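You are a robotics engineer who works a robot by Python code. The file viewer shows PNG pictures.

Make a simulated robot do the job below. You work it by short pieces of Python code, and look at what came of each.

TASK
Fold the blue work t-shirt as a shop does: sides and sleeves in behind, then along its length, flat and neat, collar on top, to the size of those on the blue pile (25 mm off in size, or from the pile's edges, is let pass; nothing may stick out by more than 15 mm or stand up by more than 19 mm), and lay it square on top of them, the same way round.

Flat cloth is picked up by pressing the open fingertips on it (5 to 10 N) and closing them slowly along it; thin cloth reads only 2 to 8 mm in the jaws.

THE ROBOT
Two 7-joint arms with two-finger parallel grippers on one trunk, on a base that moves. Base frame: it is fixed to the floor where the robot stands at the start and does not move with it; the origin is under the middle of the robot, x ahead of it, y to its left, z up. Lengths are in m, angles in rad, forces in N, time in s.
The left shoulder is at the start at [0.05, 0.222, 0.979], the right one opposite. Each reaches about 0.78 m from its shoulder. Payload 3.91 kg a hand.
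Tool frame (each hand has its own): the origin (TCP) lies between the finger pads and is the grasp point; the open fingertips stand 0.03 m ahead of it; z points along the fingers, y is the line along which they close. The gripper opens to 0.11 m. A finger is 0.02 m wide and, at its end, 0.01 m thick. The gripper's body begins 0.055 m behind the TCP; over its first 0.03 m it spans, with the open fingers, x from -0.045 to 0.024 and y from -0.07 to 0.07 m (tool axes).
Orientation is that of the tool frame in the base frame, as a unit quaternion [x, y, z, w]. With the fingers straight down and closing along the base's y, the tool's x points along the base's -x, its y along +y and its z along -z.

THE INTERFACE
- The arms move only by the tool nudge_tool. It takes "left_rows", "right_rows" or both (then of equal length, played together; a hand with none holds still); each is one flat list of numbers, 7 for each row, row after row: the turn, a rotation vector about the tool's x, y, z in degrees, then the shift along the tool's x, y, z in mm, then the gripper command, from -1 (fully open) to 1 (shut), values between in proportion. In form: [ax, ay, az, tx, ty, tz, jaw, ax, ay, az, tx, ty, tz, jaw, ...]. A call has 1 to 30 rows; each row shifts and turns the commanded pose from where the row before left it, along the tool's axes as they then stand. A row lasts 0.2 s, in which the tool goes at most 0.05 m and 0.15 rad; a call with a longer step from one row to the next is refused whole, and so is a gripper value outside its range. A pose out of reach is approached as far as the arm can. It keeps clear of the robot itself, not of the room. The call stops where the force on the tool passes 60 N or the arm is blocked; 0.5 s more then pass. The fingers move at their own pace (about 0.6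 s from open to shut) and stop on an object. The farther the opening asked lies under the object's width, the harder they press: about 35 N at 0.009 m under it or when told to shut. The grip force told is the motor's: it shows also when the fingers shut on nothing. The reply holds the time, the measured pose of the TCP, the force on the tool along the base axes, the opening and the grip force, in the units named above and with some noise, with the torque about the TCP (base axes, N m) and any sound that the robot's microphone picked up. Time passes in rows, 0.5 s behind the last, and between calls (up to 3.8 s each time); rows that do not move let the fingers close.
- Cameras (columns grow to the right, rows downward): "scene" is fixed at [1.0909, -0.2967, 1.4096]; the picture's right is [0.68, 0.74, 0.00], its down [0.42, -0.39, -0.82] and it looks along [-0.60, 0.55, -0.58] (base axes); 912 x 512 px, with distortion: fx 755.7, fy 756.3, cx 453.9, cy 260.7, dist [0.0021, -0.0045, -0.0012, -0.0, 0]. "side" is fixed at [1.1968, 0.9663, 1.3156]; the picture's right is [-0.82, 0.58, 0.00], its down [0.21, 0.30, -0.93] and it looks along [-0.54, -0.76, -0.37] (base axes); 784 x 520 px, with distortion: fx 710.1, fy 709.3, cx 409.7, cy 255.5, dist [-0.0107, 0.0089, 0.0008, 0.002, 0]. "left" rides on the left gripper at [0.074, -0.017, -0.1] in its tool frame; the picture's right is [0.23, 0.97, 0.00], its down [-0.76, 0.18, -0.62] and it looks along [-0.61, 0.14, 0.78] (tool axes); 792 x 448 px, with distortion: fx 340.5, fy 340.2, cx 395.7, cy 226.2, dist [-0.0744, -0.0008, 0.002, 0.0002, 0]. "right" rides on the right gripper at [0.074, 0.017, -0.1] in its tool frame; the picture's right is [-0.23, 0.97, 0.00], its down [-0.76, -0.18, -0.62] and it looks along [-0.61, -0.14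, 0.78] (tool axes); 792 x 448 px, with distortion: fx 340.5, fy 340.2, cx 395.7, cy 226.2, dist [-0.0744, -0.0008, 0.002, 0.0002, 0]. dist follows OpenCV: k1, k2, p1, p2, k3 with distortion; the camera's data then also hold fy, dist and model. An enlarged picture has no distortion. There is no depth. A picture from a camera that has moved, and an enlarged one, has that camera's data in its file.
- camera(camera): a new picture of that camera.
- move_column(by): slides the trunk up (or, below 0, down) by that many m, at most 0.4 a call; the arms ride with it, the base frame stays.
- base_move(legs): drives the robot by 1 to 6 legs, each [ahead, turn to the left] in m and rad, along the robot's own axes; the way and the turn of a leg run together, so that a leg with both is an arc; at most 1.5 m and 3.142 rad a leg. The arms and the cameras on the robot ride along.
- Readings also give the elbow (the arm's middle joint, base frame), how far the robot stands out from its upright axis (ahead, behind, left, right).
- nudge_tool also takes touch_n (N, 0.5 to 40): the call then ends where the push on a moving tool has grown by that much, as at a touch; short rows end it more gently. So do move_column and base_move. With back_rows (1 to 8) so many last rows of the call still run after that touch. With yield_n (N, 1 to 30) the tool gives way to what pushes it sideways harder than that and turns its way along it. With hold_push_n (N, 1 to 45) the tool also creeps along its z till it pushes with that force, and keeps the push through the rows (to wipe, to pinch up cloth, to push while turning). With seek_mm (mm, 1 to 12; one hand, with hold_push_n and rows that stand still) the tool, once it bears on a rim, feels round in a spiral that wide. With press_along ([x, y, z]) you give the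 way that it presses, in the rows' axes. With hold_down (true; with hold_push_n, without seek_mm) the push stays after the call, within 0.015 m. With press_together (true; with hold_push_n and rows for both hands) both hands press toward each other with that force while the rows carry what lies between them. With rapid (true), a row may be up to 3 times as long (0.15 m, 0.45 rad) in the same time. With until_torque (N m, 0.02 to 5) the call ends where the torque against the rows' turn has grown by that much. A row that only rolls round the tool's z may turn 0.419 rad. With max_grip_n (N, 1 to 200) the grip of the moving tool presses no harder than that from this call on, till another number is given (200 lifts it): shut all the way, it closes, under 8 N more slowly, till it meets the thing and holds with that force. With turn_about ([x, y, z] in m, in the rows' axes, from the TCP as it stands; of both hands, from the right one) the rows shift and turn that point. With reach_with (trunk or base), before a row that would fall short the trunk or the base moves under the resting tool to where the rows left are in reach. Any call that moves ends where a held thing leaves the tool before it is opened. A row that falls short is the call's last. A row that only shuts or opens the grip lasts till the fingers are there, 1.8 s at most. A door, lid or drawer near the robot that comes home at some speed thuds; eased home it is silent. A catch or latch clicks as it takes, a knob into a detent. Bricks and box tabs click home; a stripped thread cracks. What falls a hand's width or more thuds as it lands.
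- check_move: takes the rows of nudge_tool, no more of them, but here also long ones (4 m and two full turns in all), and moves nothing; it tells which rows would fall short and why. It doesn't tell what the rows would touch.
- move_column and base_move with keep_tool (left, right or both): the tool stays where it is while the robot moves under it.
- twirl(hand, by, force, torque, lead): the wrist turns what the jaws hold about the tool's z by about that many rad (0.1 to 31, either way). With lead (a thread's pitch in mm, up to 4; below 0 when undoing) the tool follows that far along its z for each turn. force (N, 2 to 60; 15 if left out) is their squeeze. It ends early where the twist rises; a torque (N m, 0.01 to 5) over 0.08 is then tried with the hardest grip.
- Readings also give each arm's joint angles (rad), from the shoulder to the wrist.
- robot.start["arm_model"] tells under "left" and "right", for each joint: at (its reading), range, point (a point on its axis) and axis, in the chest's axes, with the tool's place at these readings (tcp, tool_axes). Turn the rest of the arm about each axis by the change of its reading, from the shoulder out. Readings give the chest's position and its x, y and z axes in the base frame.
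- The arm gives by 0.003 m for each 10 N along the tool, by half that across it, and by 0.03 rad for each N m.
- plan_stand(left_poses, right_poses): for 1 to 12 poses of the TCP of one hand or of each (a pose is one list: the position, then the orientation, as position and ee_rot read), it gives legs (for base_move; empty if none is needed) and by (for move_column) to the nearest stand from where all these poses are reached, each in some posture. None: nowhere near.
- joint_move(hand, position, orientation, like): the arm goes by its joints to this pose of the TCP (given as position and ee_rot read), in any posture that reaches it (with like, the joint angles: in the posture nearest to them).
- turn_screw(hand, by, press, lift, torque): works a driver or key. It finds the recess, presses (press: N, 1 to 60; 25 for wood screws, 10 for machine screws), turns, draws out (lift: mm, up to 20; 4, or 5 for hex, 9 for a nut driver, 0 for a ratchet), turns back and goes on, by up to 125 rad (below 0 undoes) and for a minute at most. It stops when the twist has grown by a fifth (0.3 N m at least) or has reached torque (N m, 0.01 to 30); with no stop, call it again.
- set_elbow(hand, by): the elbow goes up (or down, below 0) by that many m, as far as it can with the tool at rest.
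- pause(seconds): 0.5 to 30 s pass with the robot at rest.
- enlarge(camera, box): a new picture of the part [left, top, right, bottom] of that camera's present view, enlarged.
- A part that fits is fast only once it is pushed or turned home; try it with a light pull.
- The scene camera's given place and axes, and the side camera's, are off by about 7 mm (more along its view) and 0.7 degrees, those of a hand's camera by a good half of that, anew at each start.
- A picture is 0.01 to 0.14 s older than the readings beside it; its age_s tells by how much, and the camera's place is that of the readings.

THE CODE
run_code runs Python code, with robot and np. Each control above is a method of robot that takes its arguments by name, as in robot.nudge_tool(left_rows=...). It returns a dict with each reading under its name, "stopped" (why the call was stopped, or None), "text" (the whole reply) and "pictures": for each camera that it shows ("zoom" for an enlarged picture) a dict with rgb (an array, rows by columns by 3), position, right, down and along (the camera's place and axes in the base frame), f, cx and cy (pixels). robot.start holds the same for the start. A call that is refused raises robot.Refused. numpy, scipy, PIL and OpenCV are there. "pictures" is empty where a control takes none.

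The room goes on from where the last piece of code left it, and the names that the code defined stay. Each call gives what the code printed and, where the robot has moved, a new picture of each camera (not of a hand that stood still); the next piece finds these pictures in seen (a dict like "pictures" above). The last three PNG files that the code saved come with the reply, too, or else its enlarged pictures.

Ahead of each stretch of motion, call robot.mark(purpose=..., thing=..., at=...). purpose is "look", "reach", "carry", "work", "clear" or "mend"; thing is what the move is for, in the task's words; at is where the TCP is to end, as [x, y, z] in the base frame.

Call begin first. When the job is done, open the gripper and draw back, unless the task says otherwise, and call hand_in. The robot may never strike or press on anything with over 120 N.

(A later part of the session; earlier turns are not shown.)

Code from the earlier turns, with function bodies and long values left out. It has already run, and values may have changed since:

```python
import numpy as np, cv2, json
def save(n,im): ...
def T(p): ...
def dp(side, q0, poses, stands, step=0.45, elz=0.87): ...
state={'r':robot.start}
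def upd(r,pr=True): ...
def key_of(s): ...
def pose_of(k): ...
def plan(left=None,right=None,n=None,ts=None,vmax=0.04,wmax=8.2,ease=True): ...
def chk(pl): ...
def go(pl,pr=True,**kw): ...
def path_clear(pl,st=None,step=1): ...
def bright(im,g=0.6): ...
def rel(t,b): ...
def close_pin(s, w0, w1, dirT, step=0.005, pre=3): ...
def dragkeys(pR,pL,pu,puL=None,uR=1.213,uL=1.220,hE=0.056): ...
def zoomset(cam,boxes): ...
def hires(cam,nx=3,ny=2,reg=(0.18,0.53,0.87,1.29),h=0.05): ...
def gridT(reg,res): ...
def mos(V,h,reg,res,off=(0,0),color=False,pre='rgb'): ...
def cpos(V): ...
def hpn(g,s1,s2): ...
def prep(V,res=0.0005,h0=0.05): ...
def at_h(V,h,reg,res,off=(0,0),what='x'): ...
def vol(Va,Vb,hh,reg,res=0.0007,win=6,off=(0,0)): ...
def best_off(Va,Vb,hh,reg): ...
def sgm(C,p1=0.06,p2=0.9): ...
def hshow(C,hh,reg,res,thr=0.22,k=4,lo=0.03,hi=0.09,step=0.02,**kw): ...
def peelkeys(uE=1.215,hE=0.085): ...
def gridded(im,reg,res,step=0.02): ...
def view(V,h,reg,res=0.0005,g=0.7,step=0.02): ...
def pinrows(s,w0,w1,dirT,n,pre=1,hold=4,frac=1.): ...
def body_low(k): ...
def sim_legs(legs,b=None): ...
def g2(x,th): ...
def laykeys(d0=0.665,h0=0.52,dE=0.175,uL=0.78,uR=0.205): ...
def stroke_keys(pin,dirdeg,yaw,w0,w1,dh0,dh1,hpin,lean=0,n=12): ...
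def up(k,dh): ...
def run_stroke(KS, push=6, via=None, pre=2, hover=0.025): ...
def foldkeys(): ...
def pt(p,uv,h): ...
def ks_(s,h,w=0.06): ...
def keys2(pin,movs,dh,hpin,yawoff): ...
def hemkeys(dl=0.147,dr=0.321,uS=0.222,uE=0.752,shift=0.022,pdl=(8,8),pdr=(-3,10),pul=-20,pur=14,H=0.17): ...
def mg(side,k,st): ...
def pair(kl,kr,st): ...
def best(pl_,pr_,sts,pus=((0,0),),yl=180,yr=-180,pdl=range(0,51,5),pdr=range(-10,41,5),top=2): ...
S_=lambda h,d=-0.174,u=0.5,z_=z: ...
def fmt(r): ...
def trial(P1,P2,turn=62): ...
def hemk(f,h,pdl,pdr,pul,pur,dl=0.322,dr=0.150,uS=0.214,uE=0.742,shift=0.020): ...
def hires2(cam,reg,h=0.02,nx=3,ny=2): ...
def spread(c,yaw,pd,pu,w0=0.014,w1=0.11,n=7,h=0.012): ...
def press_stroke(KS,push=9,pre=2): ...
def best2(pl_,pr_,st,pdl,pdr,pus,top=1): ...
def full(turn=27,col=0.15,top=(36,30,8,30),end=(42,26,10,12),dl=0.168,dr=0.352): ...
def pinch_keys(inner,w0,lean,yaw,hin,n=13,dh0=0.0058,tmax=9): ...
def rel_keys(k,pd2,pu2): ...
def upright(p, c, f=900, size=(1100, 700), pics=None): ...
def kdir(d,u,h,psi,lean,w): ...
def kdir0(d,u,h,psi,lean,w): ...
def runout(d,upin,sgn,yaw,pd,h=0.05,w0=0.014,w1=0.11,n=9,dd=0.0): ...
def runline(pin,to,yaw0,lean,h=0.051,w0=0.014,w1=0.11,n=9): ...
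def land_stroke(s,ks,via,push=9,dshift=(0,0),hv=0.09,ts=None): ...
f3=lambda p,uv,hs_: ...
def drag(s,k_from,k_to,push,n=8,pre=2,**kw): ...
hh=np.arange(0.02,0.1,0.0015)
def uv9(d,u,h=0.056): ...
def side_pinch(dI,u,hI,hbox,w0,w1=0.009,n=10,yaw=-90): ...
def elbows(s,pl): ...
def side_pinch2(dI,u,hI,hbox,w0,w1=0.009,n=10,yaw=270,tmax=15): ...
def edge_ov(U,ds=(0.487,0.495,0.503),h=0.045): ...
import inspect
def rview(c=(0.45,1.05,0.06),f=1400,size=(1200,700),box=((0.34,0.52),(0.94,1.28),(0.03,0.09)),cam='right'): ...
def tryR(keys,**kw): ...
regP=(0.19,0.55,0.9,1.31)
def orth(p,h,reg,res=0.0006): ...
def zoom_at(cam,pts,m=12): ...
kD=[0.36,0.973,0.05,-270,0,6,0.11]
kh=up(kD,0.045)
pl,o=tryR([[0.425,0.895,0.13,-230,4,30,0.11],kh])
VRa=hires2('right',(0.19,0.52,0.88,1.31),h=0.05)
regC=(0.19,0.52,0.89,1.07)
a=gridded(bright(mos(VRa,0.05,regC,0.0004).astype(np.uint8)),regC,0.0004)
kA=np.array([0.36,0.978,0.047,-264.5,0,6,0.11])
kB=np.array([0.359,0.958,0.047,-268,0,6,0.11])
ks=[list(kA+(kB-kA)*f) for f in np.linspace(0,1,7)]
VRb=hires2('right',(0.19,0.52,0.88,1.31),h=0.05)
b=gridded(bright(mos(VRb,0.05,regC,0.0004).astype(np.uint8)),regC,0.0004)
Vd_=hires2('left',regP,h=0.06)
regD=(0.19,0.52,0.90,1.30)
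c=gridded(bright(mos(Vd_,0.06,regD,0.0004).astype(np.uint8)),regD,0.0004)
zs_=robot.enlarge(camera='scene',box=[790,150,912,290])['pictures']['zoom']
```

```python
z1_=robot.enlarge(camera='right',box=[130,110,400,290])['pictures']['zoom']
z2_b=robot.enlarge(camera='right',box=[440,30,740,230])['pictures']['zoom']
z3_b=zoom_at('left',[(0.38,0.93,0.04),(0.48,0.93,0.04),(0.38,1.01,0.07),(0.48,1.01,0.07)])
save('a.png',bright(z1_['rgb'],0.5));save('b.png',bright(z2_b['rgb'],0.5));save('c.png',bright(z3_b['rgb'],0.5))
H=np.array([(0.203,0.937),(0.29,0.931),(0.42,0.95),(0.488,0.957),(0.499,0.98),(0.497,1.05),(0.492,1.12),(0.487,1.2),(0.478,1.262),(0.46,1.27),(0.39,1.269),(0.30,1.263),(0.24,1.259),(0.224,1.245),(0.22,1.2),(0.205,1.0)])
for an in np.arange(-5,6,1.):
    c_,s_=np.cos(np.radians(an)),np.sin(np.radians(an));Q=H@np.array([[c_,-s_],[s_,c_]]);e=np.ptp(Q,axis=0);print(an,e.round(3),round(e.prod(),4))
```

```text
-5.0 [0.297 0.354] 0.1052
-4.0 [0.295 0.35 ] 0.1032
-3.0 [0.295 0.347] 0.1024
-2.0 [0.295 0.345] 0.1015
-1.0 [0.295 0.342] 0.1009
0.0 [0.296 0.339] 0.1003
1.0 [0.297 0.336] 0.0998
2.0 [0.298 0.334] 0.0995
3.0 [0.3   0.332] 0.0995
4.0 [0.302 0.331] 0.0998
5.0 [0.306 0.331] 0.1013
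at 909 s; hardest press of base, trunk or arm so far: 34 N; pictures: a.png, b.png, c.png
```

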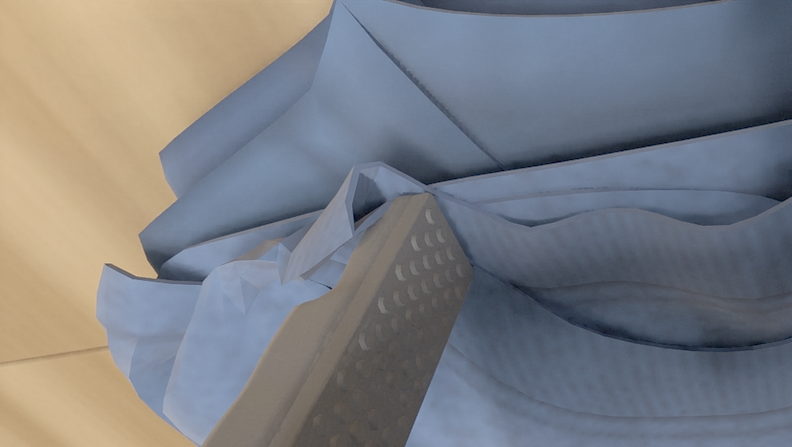

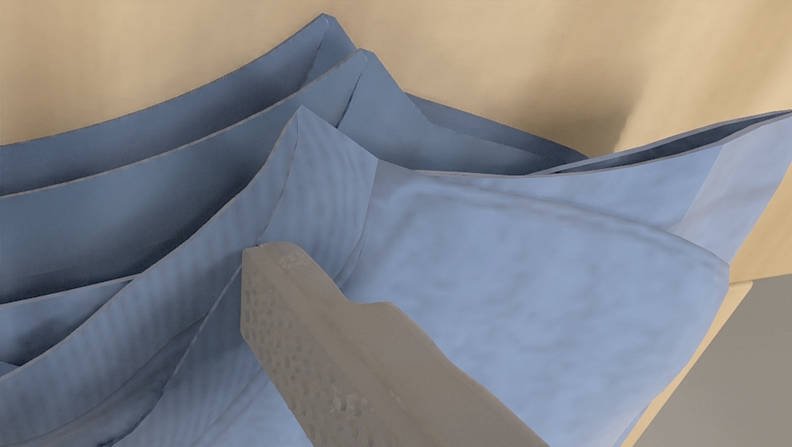

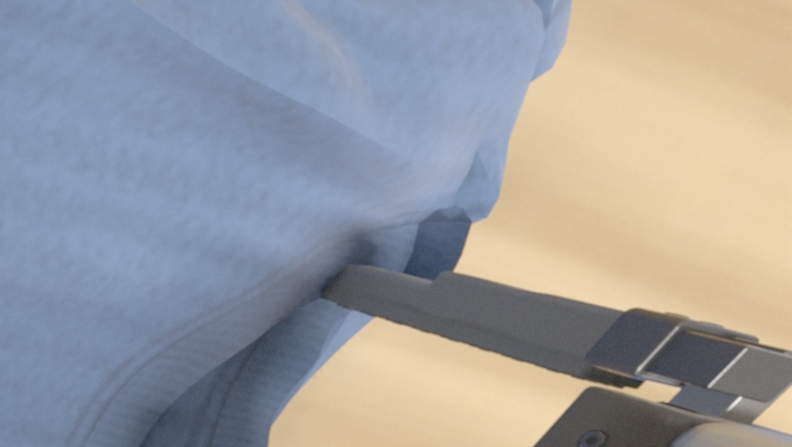

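```python
k0=kB.copy();k0[2]=key_of('right')[2];k1=k0.copy();k1[1]=0.937;k1[3]=-270
robot.mark(purpose='work',thing='draw the collar half of the blue work t-shirt out to the length of the pile',at=[float(x) for x in pose_of(k1)[0]])
r=drag('right',k0,k1,7,n=7,pre=2)
def both():
    global VRb,Vd_,zs_
    VRb=hires2('right',(0.19,0.52,0.88,1.31),h=0.05)
    b=gridded(bright(mos(VRb,0.046,regC,0.0004).astype(np.uint8)),regC,0.0004)
    Vd_=hires2('left',regP,h=0.06);regD=(0.19,0.52,0.90,1.30)
    c=gridded(bright(mos(Vd_,0.06,regD,0.0004).astype(np.uint8)),regD,0.0004)
    zs_=robot.enlarge(camera='scene',box=[790,150,912,290])['pictures']['zoom']
    save('o.png',np.hstack([c,b]));save('s.png',bright(zs_['rgb']))
both()
```

```text
t 911.4 stopped None base [-0.125  0.873  7.58 ] chest z 1.1277
  left tip [0.3452 1.1699 0.1694] w 0.11 g 0.1 F [-0.7, 0.7, -1.1] q [1.826, 0.782, -1.74, 1.545, -1.428, 1.529, 0.625]
  right tip [0.3587 0.9394 0.0422] w 0.11 g 0.1 F [-0.4, 5.2, 5.5] q [1.904, 0.019, -2.344, 1.321, -0.897, 0.888, 2.639]
at 911 s; hardest press of base, trunk or arm so far: 34 N; pictures: scene, right, side, o.png, s.png
```

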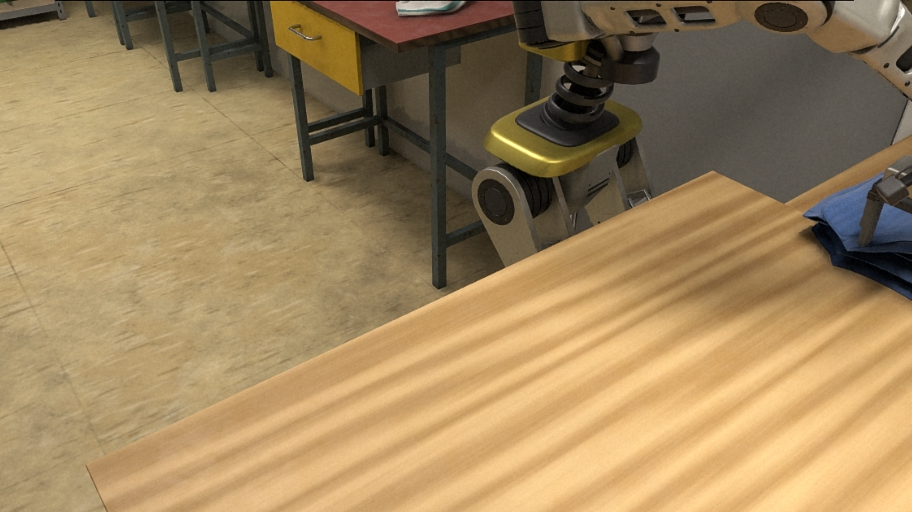

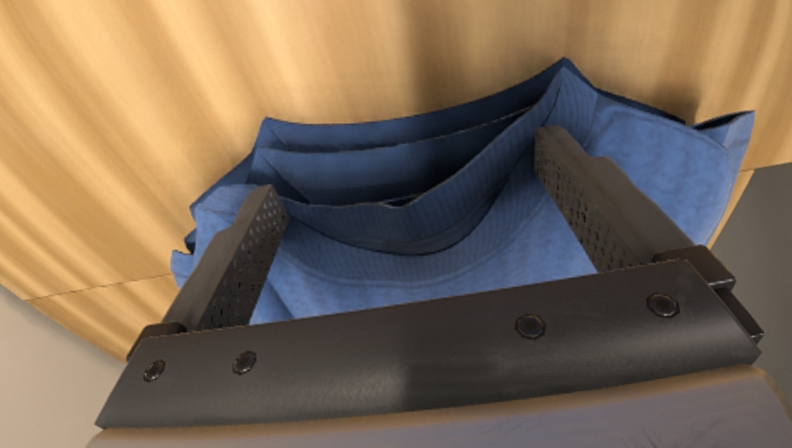

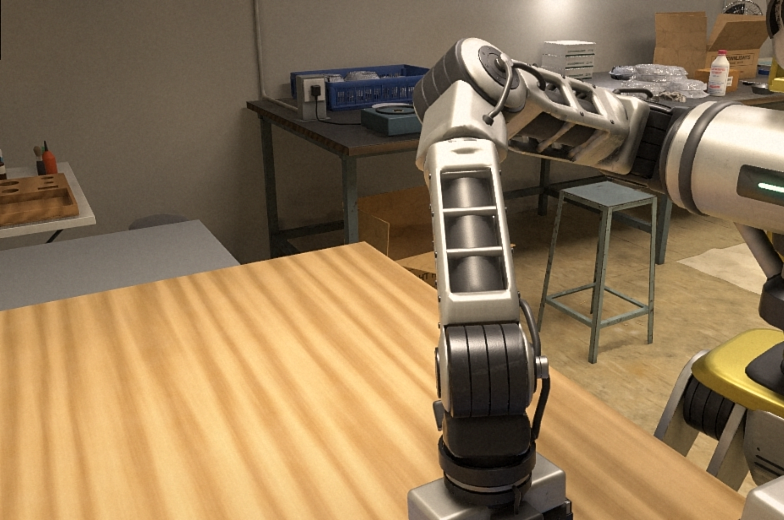

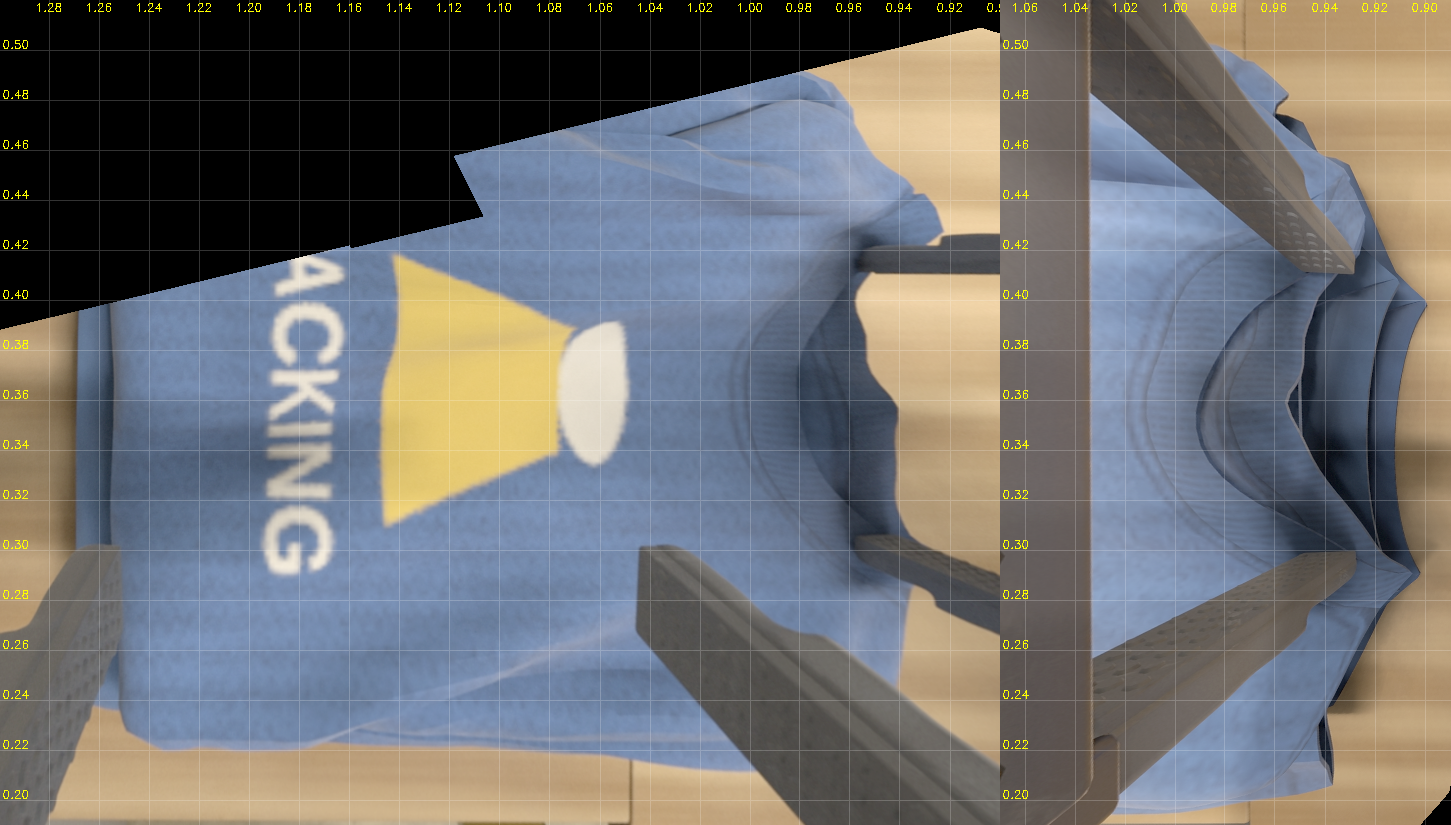

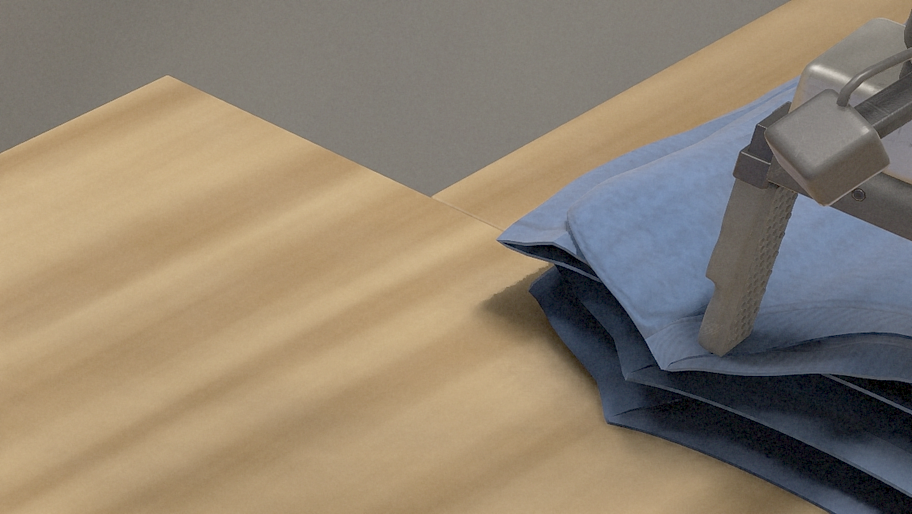

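```python
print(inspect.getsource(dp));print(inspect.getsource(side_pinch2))
r=state['r'];print([k for k in r.keys()]);print(T(r['left_elbow']) if 'left_elbow' in r else None)
print([j['range'] for j in robot.start['arm_model']['left']['joints']] if 'joints' in robot.start['arm_model']['left'] else robot.start['arm_model']['left'])
```

```text
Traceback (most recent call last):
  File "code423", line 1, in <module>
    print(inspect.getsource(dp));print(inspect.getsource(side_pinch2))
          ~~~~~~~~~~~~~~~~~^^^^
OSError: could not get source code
at 911 s; hardest press of base, trunk or arm so far: 34 N; pictures: none, as the robot has not moved
```

```python
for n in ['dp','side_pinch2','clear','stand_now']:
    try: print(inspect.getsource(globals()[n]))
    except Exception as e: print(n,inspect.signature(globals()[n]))
r=state['r'];print([k for k in r.keys()])
for k in r:
    if 'elbow' in k: print(k,T(r[k]))
am=robot.start['arm_model']['left'];print(am if len(str(am))<2500 else str(am)[:2500])
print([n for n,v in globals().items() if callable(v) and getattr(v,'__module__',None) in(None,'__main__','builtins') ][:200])
```

```text
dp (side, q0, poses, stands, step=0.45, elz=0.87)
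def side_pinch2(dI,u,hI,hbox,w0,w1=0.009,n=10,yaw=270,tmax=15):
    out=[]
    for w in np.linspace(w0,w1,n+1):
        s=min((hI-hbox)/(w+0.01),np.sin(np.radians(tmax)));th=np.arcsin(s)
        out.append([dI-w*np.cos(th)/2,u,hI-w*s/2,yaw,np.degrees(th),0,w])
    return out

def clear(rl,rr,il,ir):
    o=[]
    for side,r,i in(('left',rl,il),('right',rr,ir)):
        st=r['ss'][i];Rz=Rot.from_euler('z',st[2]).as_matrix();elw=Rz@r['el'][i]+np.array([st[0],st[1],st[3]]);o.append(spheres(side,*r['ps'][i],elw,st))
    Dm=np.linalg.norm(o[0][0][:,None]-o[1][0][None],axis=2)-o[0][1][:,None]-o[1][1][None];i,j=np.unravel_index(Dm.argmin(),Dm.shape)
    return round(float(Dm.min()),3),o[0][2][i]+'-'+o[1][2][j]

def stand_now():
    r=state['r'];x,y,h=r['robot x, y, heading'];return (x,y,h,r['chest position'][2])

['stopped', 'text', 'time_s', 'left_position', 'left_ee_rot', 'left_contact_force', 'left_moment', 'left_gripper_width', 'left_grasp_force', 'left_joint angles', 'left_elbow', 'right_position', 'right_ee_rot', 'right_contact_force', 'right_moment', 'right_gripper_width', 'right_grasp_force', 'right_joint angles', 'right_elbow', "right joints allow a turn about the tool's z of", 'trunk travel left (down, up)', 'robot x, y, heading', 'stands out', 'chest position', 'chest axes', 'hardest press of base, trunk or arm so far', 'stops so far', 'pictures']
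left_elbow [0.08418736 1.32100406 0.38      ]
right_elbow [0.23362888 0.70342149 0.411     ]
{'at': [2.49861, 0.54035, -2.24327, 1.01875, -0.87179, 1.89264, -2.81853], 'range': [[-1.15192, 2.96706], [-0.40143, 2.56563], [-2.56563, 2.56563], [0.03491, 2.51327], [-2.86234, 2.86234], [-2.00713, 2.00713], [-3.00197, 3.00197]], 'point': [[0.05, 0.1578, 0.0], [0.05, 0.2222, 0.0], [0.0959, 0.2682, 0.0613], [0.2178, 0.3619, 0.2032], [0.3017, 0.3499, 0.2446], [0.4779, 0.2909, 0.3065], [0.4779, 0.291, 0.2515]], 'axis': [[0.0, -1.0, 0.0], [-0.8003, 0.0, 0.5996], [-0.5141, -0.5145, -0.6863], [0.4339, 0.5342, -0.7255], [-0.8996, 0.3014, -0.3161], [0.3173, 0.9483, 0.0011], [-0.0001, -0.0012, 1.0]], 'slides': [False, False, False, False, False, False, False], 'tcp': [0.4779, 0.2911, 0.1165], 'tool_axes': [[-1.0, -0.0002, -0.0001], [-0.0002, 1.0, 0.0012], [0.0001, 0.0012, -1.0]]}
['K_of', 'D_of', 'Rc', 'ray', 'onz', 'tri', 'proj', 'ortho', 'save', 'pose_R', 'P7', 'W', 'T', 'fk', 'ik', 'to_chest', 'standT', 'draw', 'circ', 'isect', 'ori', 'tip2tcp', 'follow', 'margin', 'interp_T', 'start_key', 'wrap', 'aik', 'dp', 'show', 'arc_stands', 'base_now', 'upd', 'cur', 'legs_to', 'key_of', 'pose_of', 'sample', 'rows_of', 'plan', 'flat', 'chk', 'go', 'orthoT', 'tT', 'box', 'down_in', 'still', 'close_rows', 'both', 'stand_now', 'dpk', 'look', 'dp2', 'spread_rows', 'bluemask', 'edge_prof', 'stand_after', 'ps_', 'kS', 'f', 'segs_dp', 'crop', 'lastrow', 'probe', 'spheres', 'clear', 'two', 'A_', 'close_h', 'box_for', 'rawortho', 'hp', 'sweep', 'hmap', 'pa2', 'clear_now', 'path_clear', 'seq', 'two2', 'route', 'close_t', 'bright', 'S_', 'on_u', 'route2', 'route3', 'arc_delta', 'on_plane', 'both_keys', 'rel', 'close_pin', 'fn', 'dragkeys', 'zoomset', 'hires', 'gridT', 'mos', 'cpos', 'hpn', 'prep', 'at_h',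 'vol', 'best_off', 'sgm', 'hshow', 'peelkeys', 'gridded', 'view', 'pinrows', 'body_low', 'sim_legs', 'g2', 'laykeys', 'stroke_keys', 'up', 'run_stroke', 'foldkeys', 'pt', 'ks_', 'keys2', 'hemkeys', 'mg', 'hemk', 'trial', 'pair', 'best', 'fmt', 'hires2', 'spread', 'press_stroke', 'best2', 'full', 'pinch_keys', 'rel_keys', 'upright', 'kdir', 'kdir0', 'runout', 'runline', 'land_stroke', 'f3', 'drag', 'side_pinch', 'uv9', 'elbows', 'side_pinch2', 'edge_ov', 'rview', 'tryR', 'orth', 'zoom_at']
at 911 s; hardest press of base, trunk or arm so far: 34 N; pictures: none, as the robot has not moved
```

```python
kh=[0.435,1.185,0.125,180,4,0,0.11]
pl=plan(left=[kh]);chk(pl);o=path_clear(pl);print(o[:6],o[-1],elbows('left',pl)[-1])
robot.mark(purpose='reach',thing='fold of the blue work t-shirt, to crease it',at=[float(x) for x in pose_of(kh)[0]])
r=go(pl);print(T(r['left_elbow']))
Ve_=hires2('left',regP,h=0.06)
reg=(0.19,0.52,0.92,1.30)
prep(Vd_,h0=0.06);prep(Ve_,h0=0.06);off,_=best_off(Ve_,Vd_,hh[::2],reg);print(off)
C=vol(Ve_,Vd_,hh,reg,off=off);im,Hm,S=hshow(C,hh,reg,0.0007);save('h.png',im)
save('o.png',gridded(bright(mos(Ve_,0.055,regD,0.0004).astype(np.uint8)),regD,0.0004) if 'regD' in globals() else None)
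```

```text
check 4 every row is in reach
('margins', 0.63, 0.29, 'D', np.float64(0.532), np.float64(0.484)) (0.126, 'body-wrist') [0.142 1.26  0.374]
t 913.3 stopped None base [-0.125  0.873  7.58 ] chest z 1.1277
  left tip [0.4351 1.1849 0.1264] w 0.11 g 0.0 F [-1.7, 1.5, 0.9] q [1.684, 0.513, -1.74, 0.993, -1.45, 1.464, 0.337]
  right tip [0.3586 0.9387 0.0421] w 0.11 g 0.0 F [-1.1, 3.9, 6.9] q [1.902, 0.024, -2.344, 1.323, -0.897, 0.887, 2.637]
[0.14114077 1.26115167 0.354     ]
[-0.  0.]
at 913 s; hardest press of base, trunk or arm so far: 34 N; pictures: scene, left, side, h.png, o.png
```

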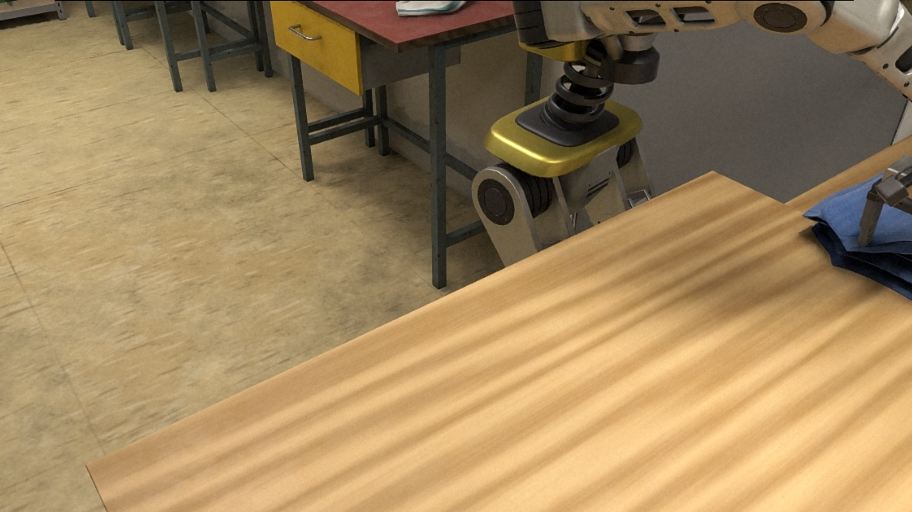

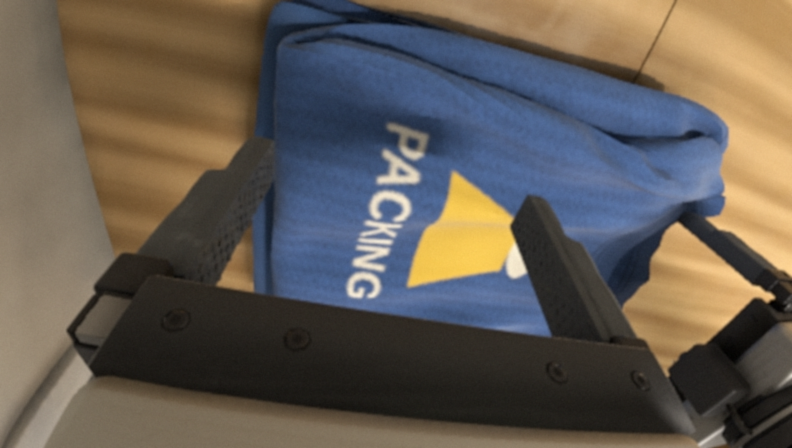

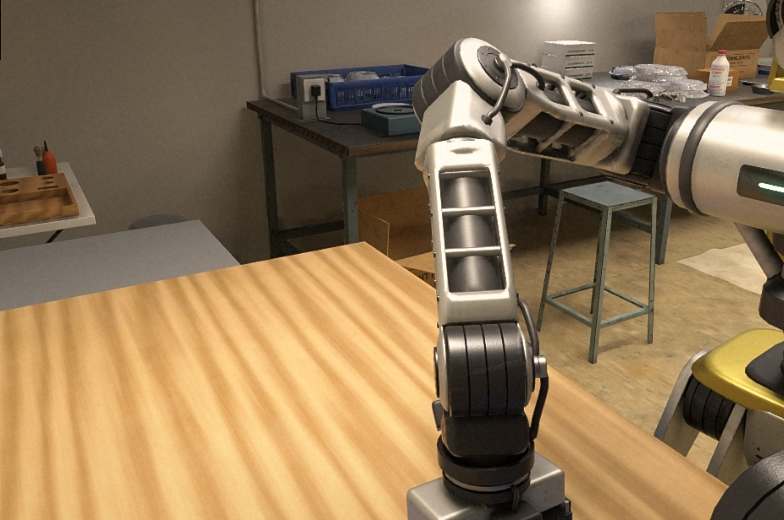

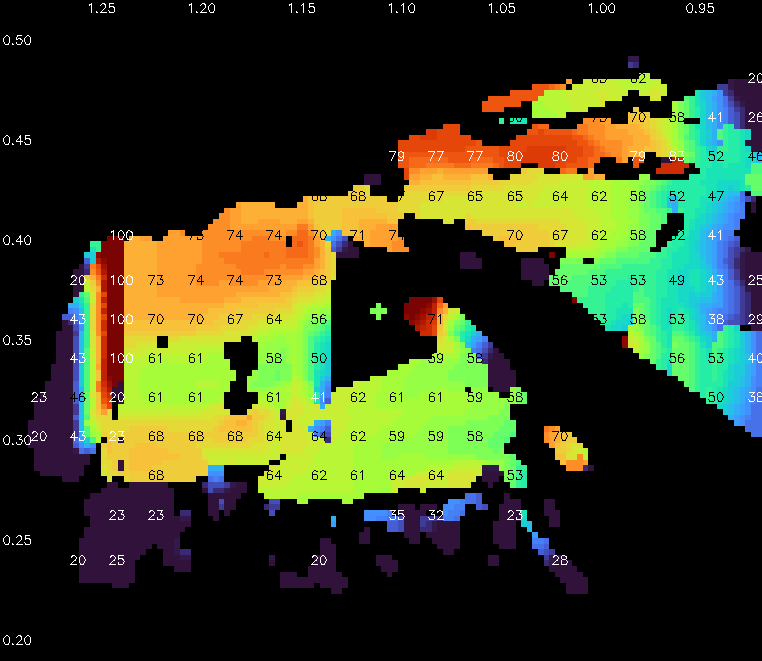

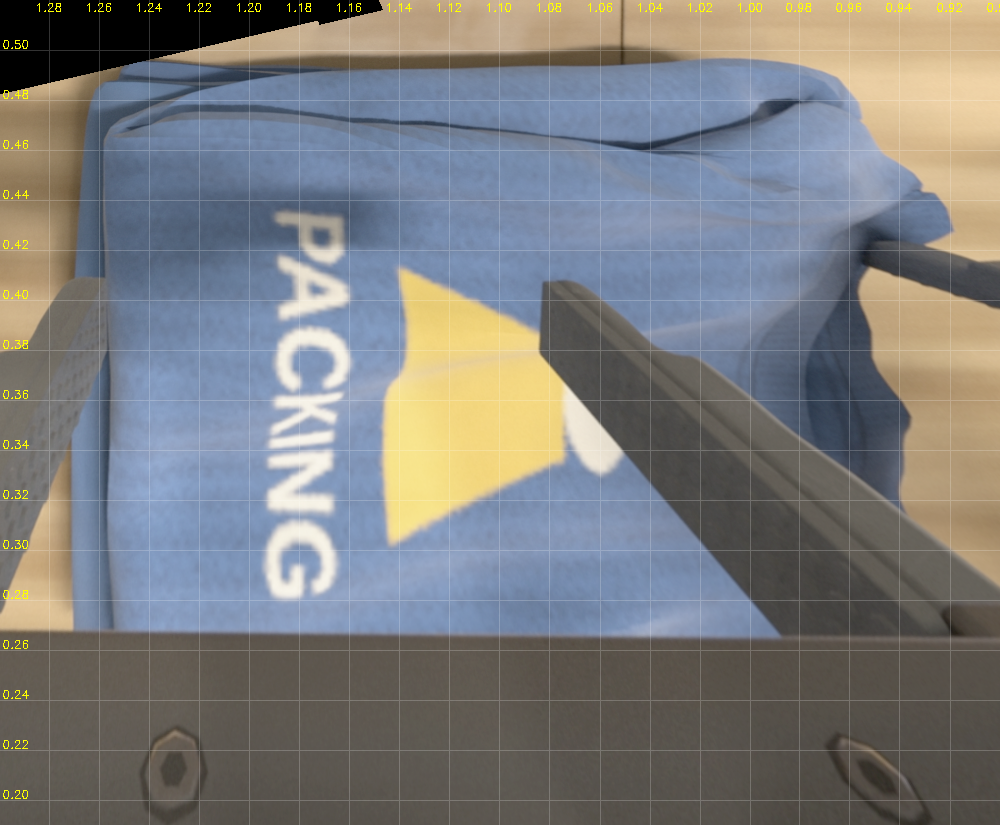

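```python
for yaw in(270,90):
    ksF=spread((0.403,1.246),yaw,0,0,h=0.05,n=8);kh=up(ksF[0],0.045)
    ksN=spread((0.295,1.245),yaw,0,0,h=0.05,n=8)
    pl=plan(left=[kh,ksF[0],up(ksF[-1],0.04),up(ksN[0],0.04),ksN[0]],n=30);o=path_clear(pl);print(yaw,o if isinstance(o,str) else (o[:6],o[-1]))
    if not isinstance(o,str): print(elbows('left',pl)[[8,14,20,29]])
    pl=plan(left=[kh]);chk(pl)
```

```text
270 (('margins', 0.59, 0.28, 'D', np.float64(0.531), np.float64(0.483)), (0.156, 'body-wrist'))
[[0.123 1.291 0.353]
 [0.124 1.291 0.347]
 [0.05  1.353 0.358]
 [0.04  1.361 0.339]]
check 15 every row is in reach
90 (('margins', 0.59, 0.28, 'D', np.float64(0.531), np.float64(0.483)), (0.156, 'body-wrist'))
[[0.123 1.291 0.353]
 [0.124 1.291 0.347]
 [0.05  1.353 0.358]
 [0.04  1.361 0.339]]
check 15 every row is in reach
at 913 s; hardest press of base, trunk or arm so far: 34 N; pictures: scene, side
```

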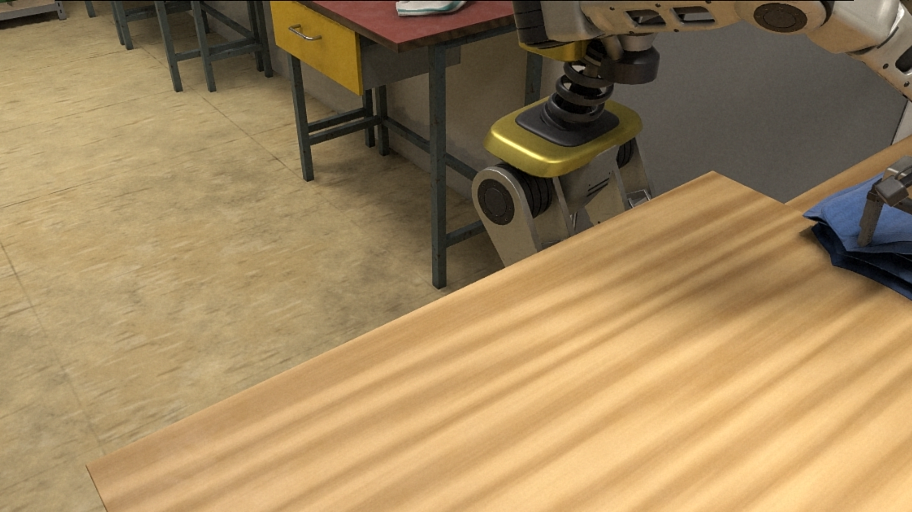

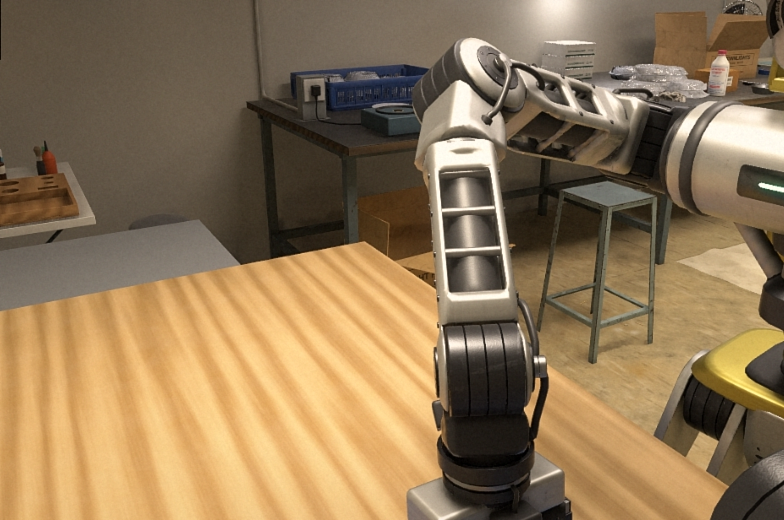

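```python
ksF=spread((0.402,1.245),270,0,0,h=0.05,n=8)
robot.mark(purpose='work',thing='crease the fold of the blue work t-shirt',at=[float(x) for x in pose_of(ksF[-1])[0]])
r=land_stroke('left',ksF,[],push=10,hv=0.095);print(T(r['left_elbow']))
Vf_=hires2('left',regP,h=0.06)
save('o.png',gridded(bright(mos(Vf_,0.053,regD,0.0004).astype(np.uint8)),regD,0.0004))
```

```text
t 921.9 stopped None base [-0.125  0.873  7.58 ] chest z 1.1276
  left tip [0.402  1.2449 0.0457] w 0.1091 g 0.0 F [-5.0, 1.8, 9.3] q [1.58, 0.627, -1.838, 1.0, -1.419, 1.347, 1.796]
  right tip [0.3583 0.9386 0.0422] w 0.1097 g 0.0 F [0.0, 3.9, 5.8] q [1.902, 0.023, -2.344, 1.323, -0.897, 0.887, 2.637]
[0.12235884 1.28949314 0.323     ]
at 922 s; hardest press of base, trunk or arm so far: 34 N; pictures: scene, left, side, o.png
```

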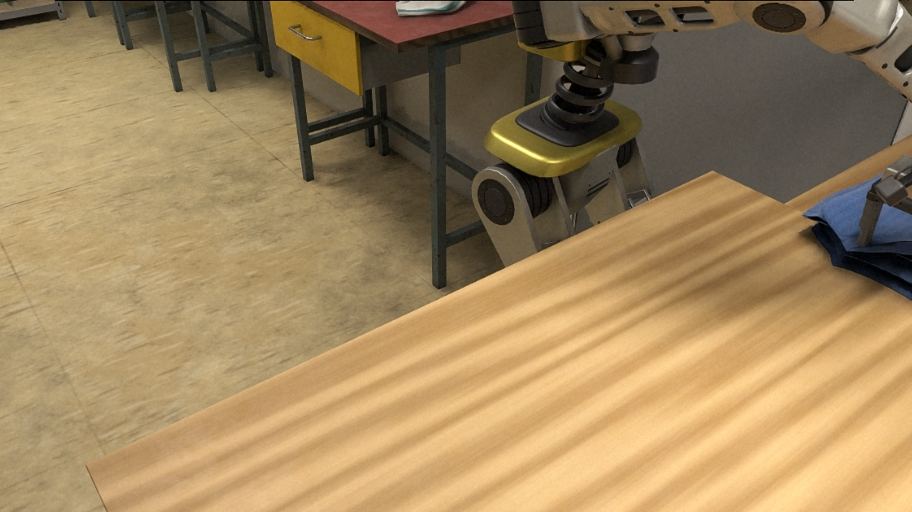

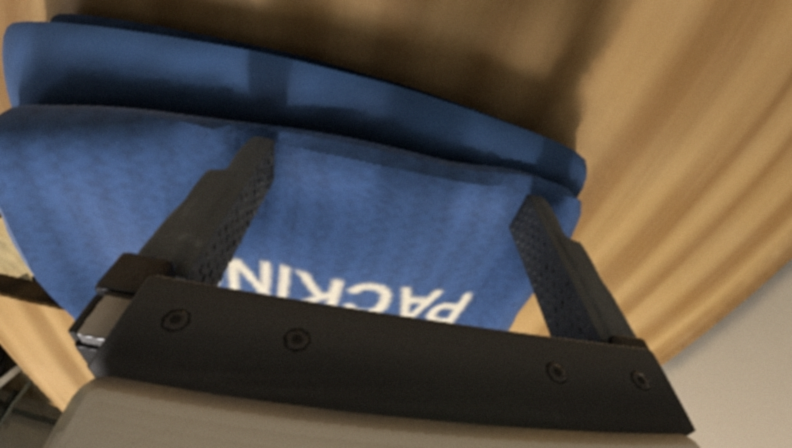

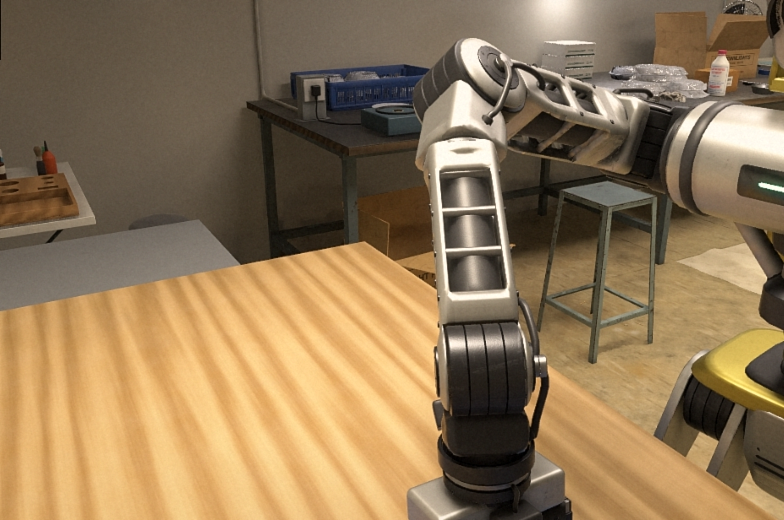

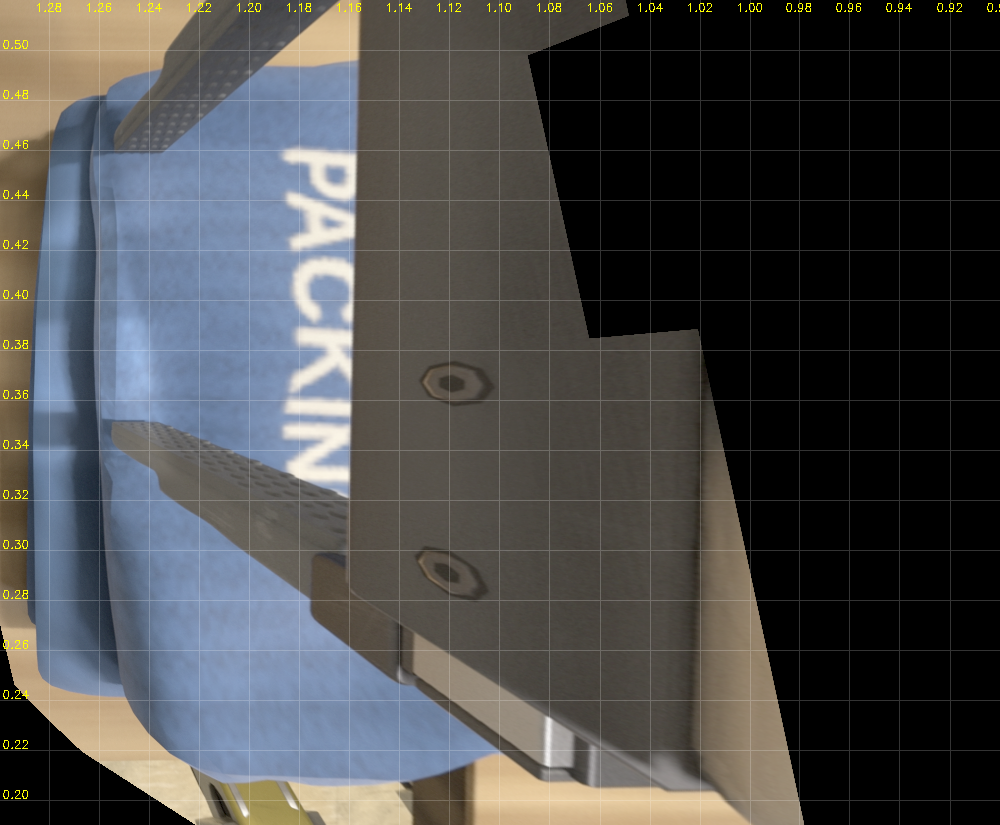

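```python
kl=key_of('left');kr=key_of('right')
kL=[0.36,1.225,0.135,215,2,0,0.11];kRr=[0.36,0.955,0.115,-268,0,6,0.11]
pl=plan(left=[[kl[0],kl[1],0.095,266,0,0,0.11],kL],right=[[kr[0],kr[1],0.085,-270,0,6,0.11],kRr]);chk(pl);o=path_clear(pl);print(o[:6],o[-1],elbows('left',pl)[-1])
robot.mark(purpose='clear',thing='collar and fold of the blue work t-shirt',at=[float(x) for x in pose_of(kL)[0]])
r=go(pl);print(T(r['left_elbow']))
def both(hl=0.058,hr=0.05):
    global VRb,Vd_,zs_
    VRb=hires2('right',(0.19,0.52,0.88,1.31),h=0.05)
    regE=(0.19,0.52,0.89,1.13)
    b=gridded(bright(mos(VRb,hr,regE,0.0004).astype(np.uint8)),regE,0.0004)
    Vd_=hires2('left',regP,h=0.06);regD=(0.19,0.52,0.92,1.30)
    c=gridded(bright(mos(Vd_,hl,regD,0.0004).astype(np.uint8)),regD,0.0004)
    zs_=robot.enlarge(camera='scene',box=[790,150,912,290])['pictures']['zoom']
    save('o.png',np.hstack([c,b]));save('s.png',bright(zs_['rgb']))
    print('cams',T(Vd_['base']['position']).round(3),T(VRb['base']['position']).round(3))
both()
```

```text
check 16 every row is in reach
('margins', 0.56, 0.3, 'D', np.float64(0.529), np.float64(0.489)) (0.162, 'body-body') [0.083 1.326 0.377]
t 925.9 stopped None base [-0.125  0.873  7.58 ] chest z 1.1276
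  left tip [0.3612 1.2253 0.13  ] w 0.11 g 0.1 F [-0.6, 0.1, 0.3] q [1.738, 0.794, -1.761, 1.358, -1.45, 1.508, 1.03]
  right tip [0.3606 0.954  0.1109] w 0.11 g 0.0 F [0.8, 0.1, -0.1] q [2.005, 0.012, -2.258, 1.272, -0.831, 1.054, 2.588]
[0.08489737 1.3240856  0.36      ]
cams [0.408 1.283 0.261] [0.347 0.868 0.233]
at 926 s; hardest press of base, trunk or arm so far: 34 N; pictures: scene, right, left, side, o.png, s.png
```

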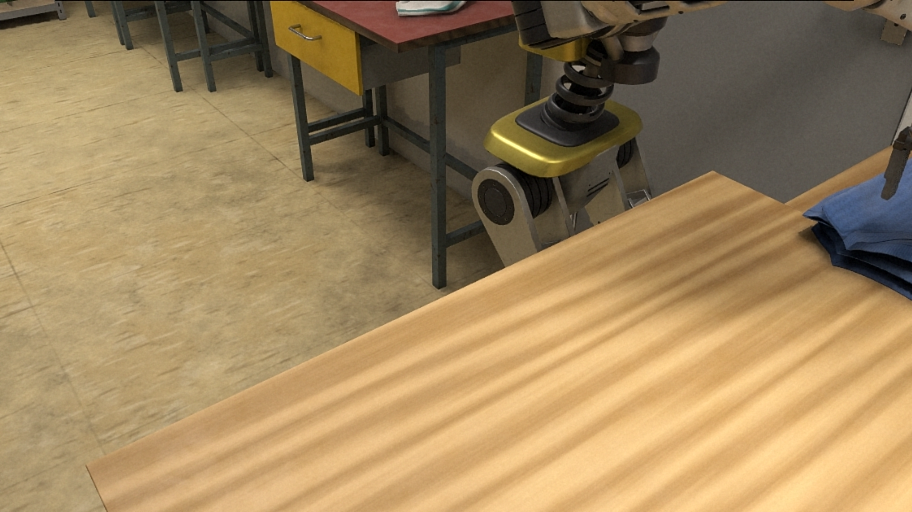

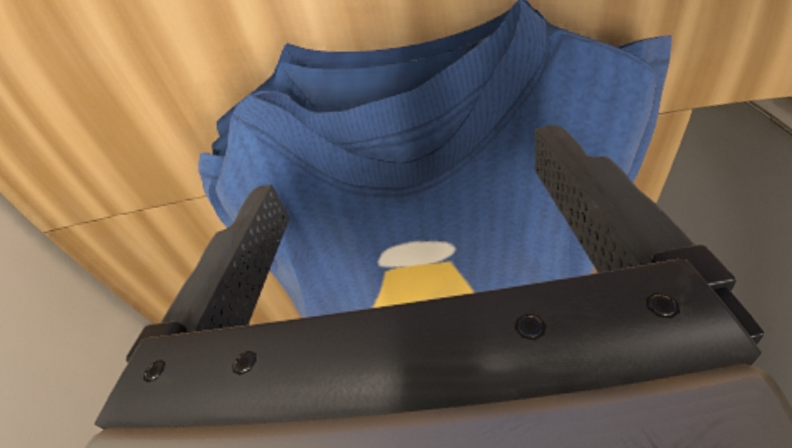

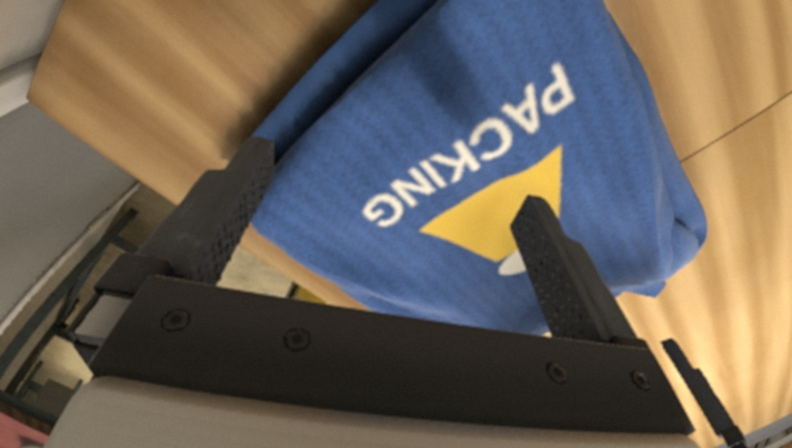

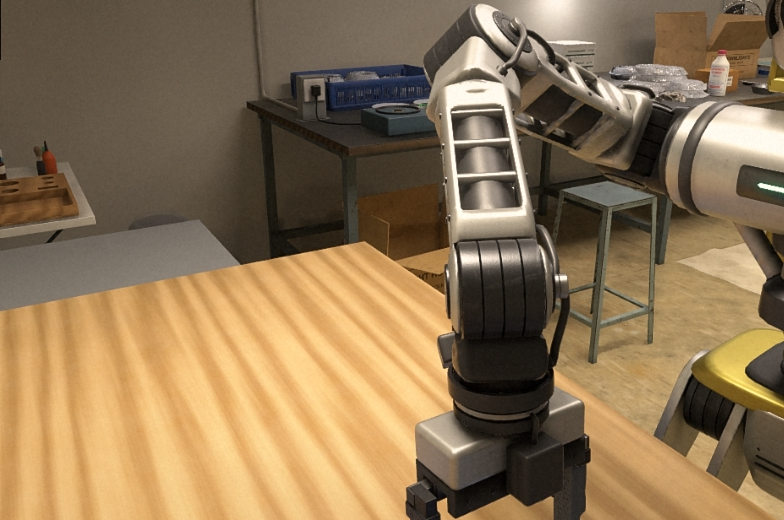

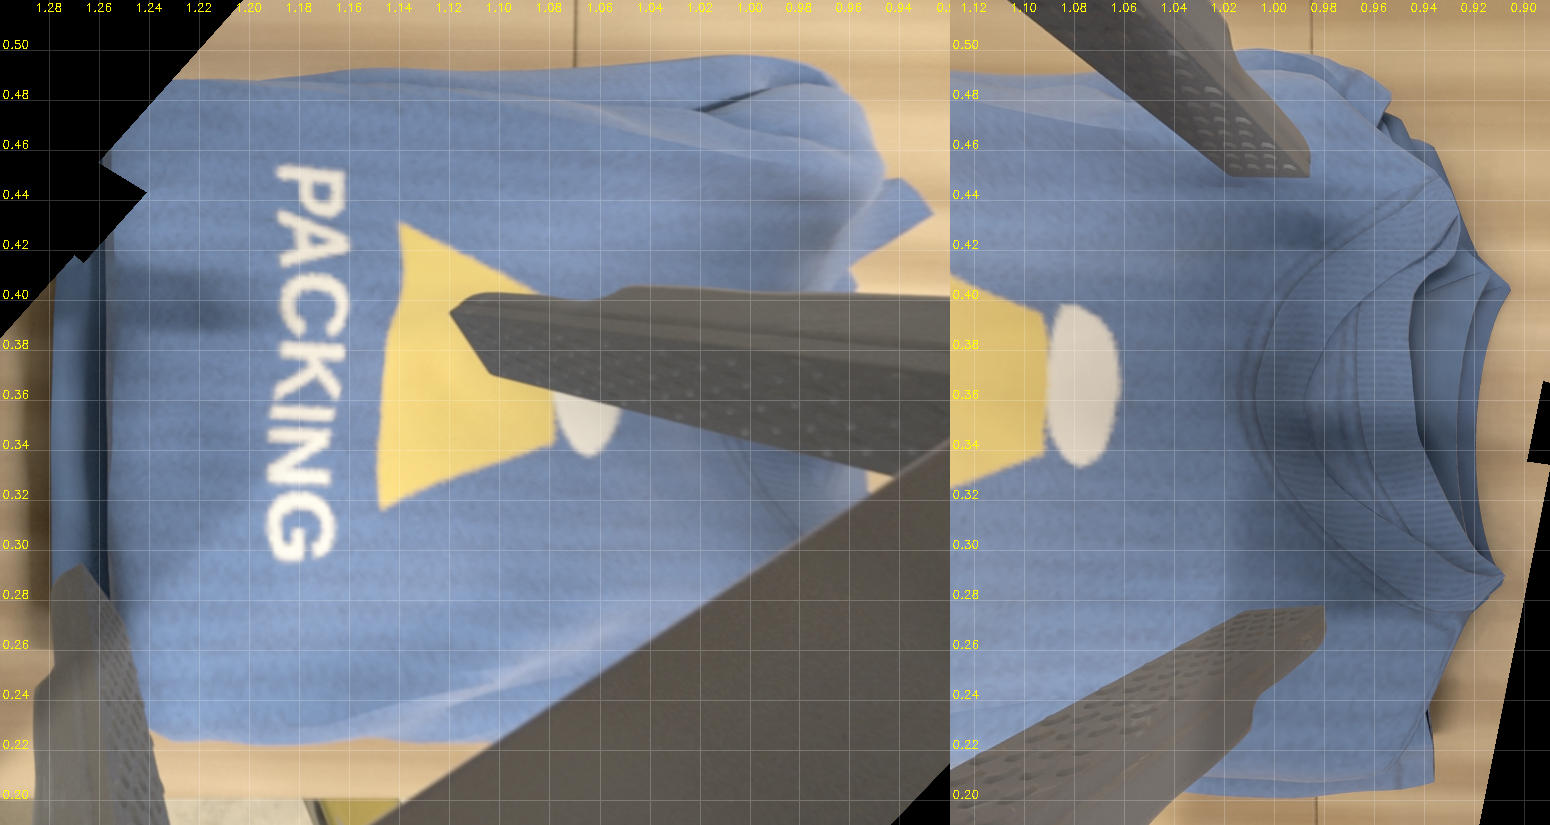

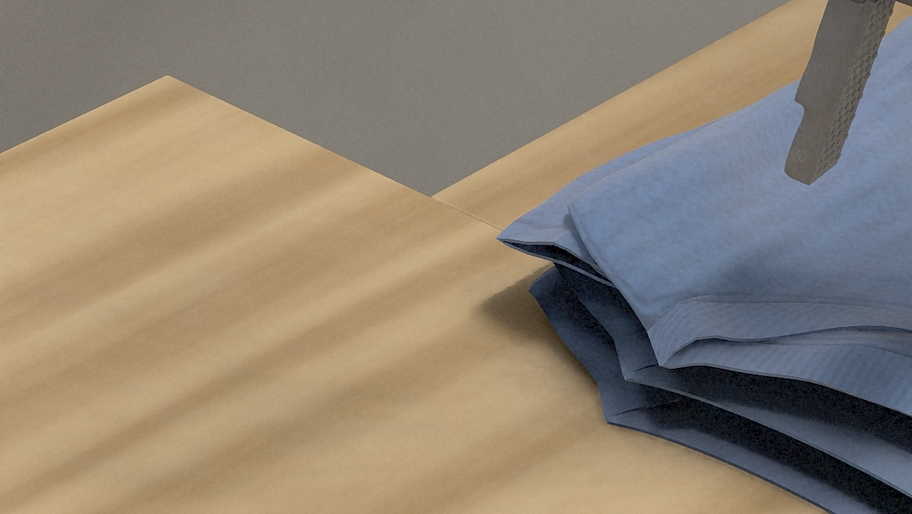

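```python
uI=1.228;dP=0.29
ksP=[[dP,uI+w/2,0.048,180,0,0,w] for w in np.linspace(0.042,0.004,8)]
kh=up(ksP[0],0.042)
robot.mark(purpose='reach',thing='fold of the blue work t-shirt',at=[float(x) for x in pose_of(ksP[0])[0]])
r=upd(robot.set_elbow(hand='left',by=0.07));print(T(r['left_elbow']))
pl=plan(left=[kh]);chk(pl);o=path_clear(pl);print(o[:6],o[-1],elbows('left',pl)[-1])
```

```text
t 927.1 stopped None base [-0.125  0.873  7.58 ] chest z 1.1268
  left tip [0.3608 1.2249 0.1296] w 0.11 g 0.2 F [-0.9, 1.3, -0.3] q [2.072, 0.663, -2.344, 1.36, -1.08, 1.232, 0.944]
  right tip [0.3607 0.9537 0.1109] w 0.11 g 0.0 F [0.5, -0.3, 0.2] q [2.007, 0.012, -2.258, 1.272, -0.829, 1.056, 2.588]
[0.08846191 1.29730326 0.43      ]
check 6 every row is in reach
('margins', 0.6, 0.35, 'D', np.float64(0.471), np.float64(0.492)) (0.164, 'body-body') [0.03  1.364 0.36 ]
at 927 s; hardest press of base, trunk or arm so far: 34 N; pictures: scene, side
```

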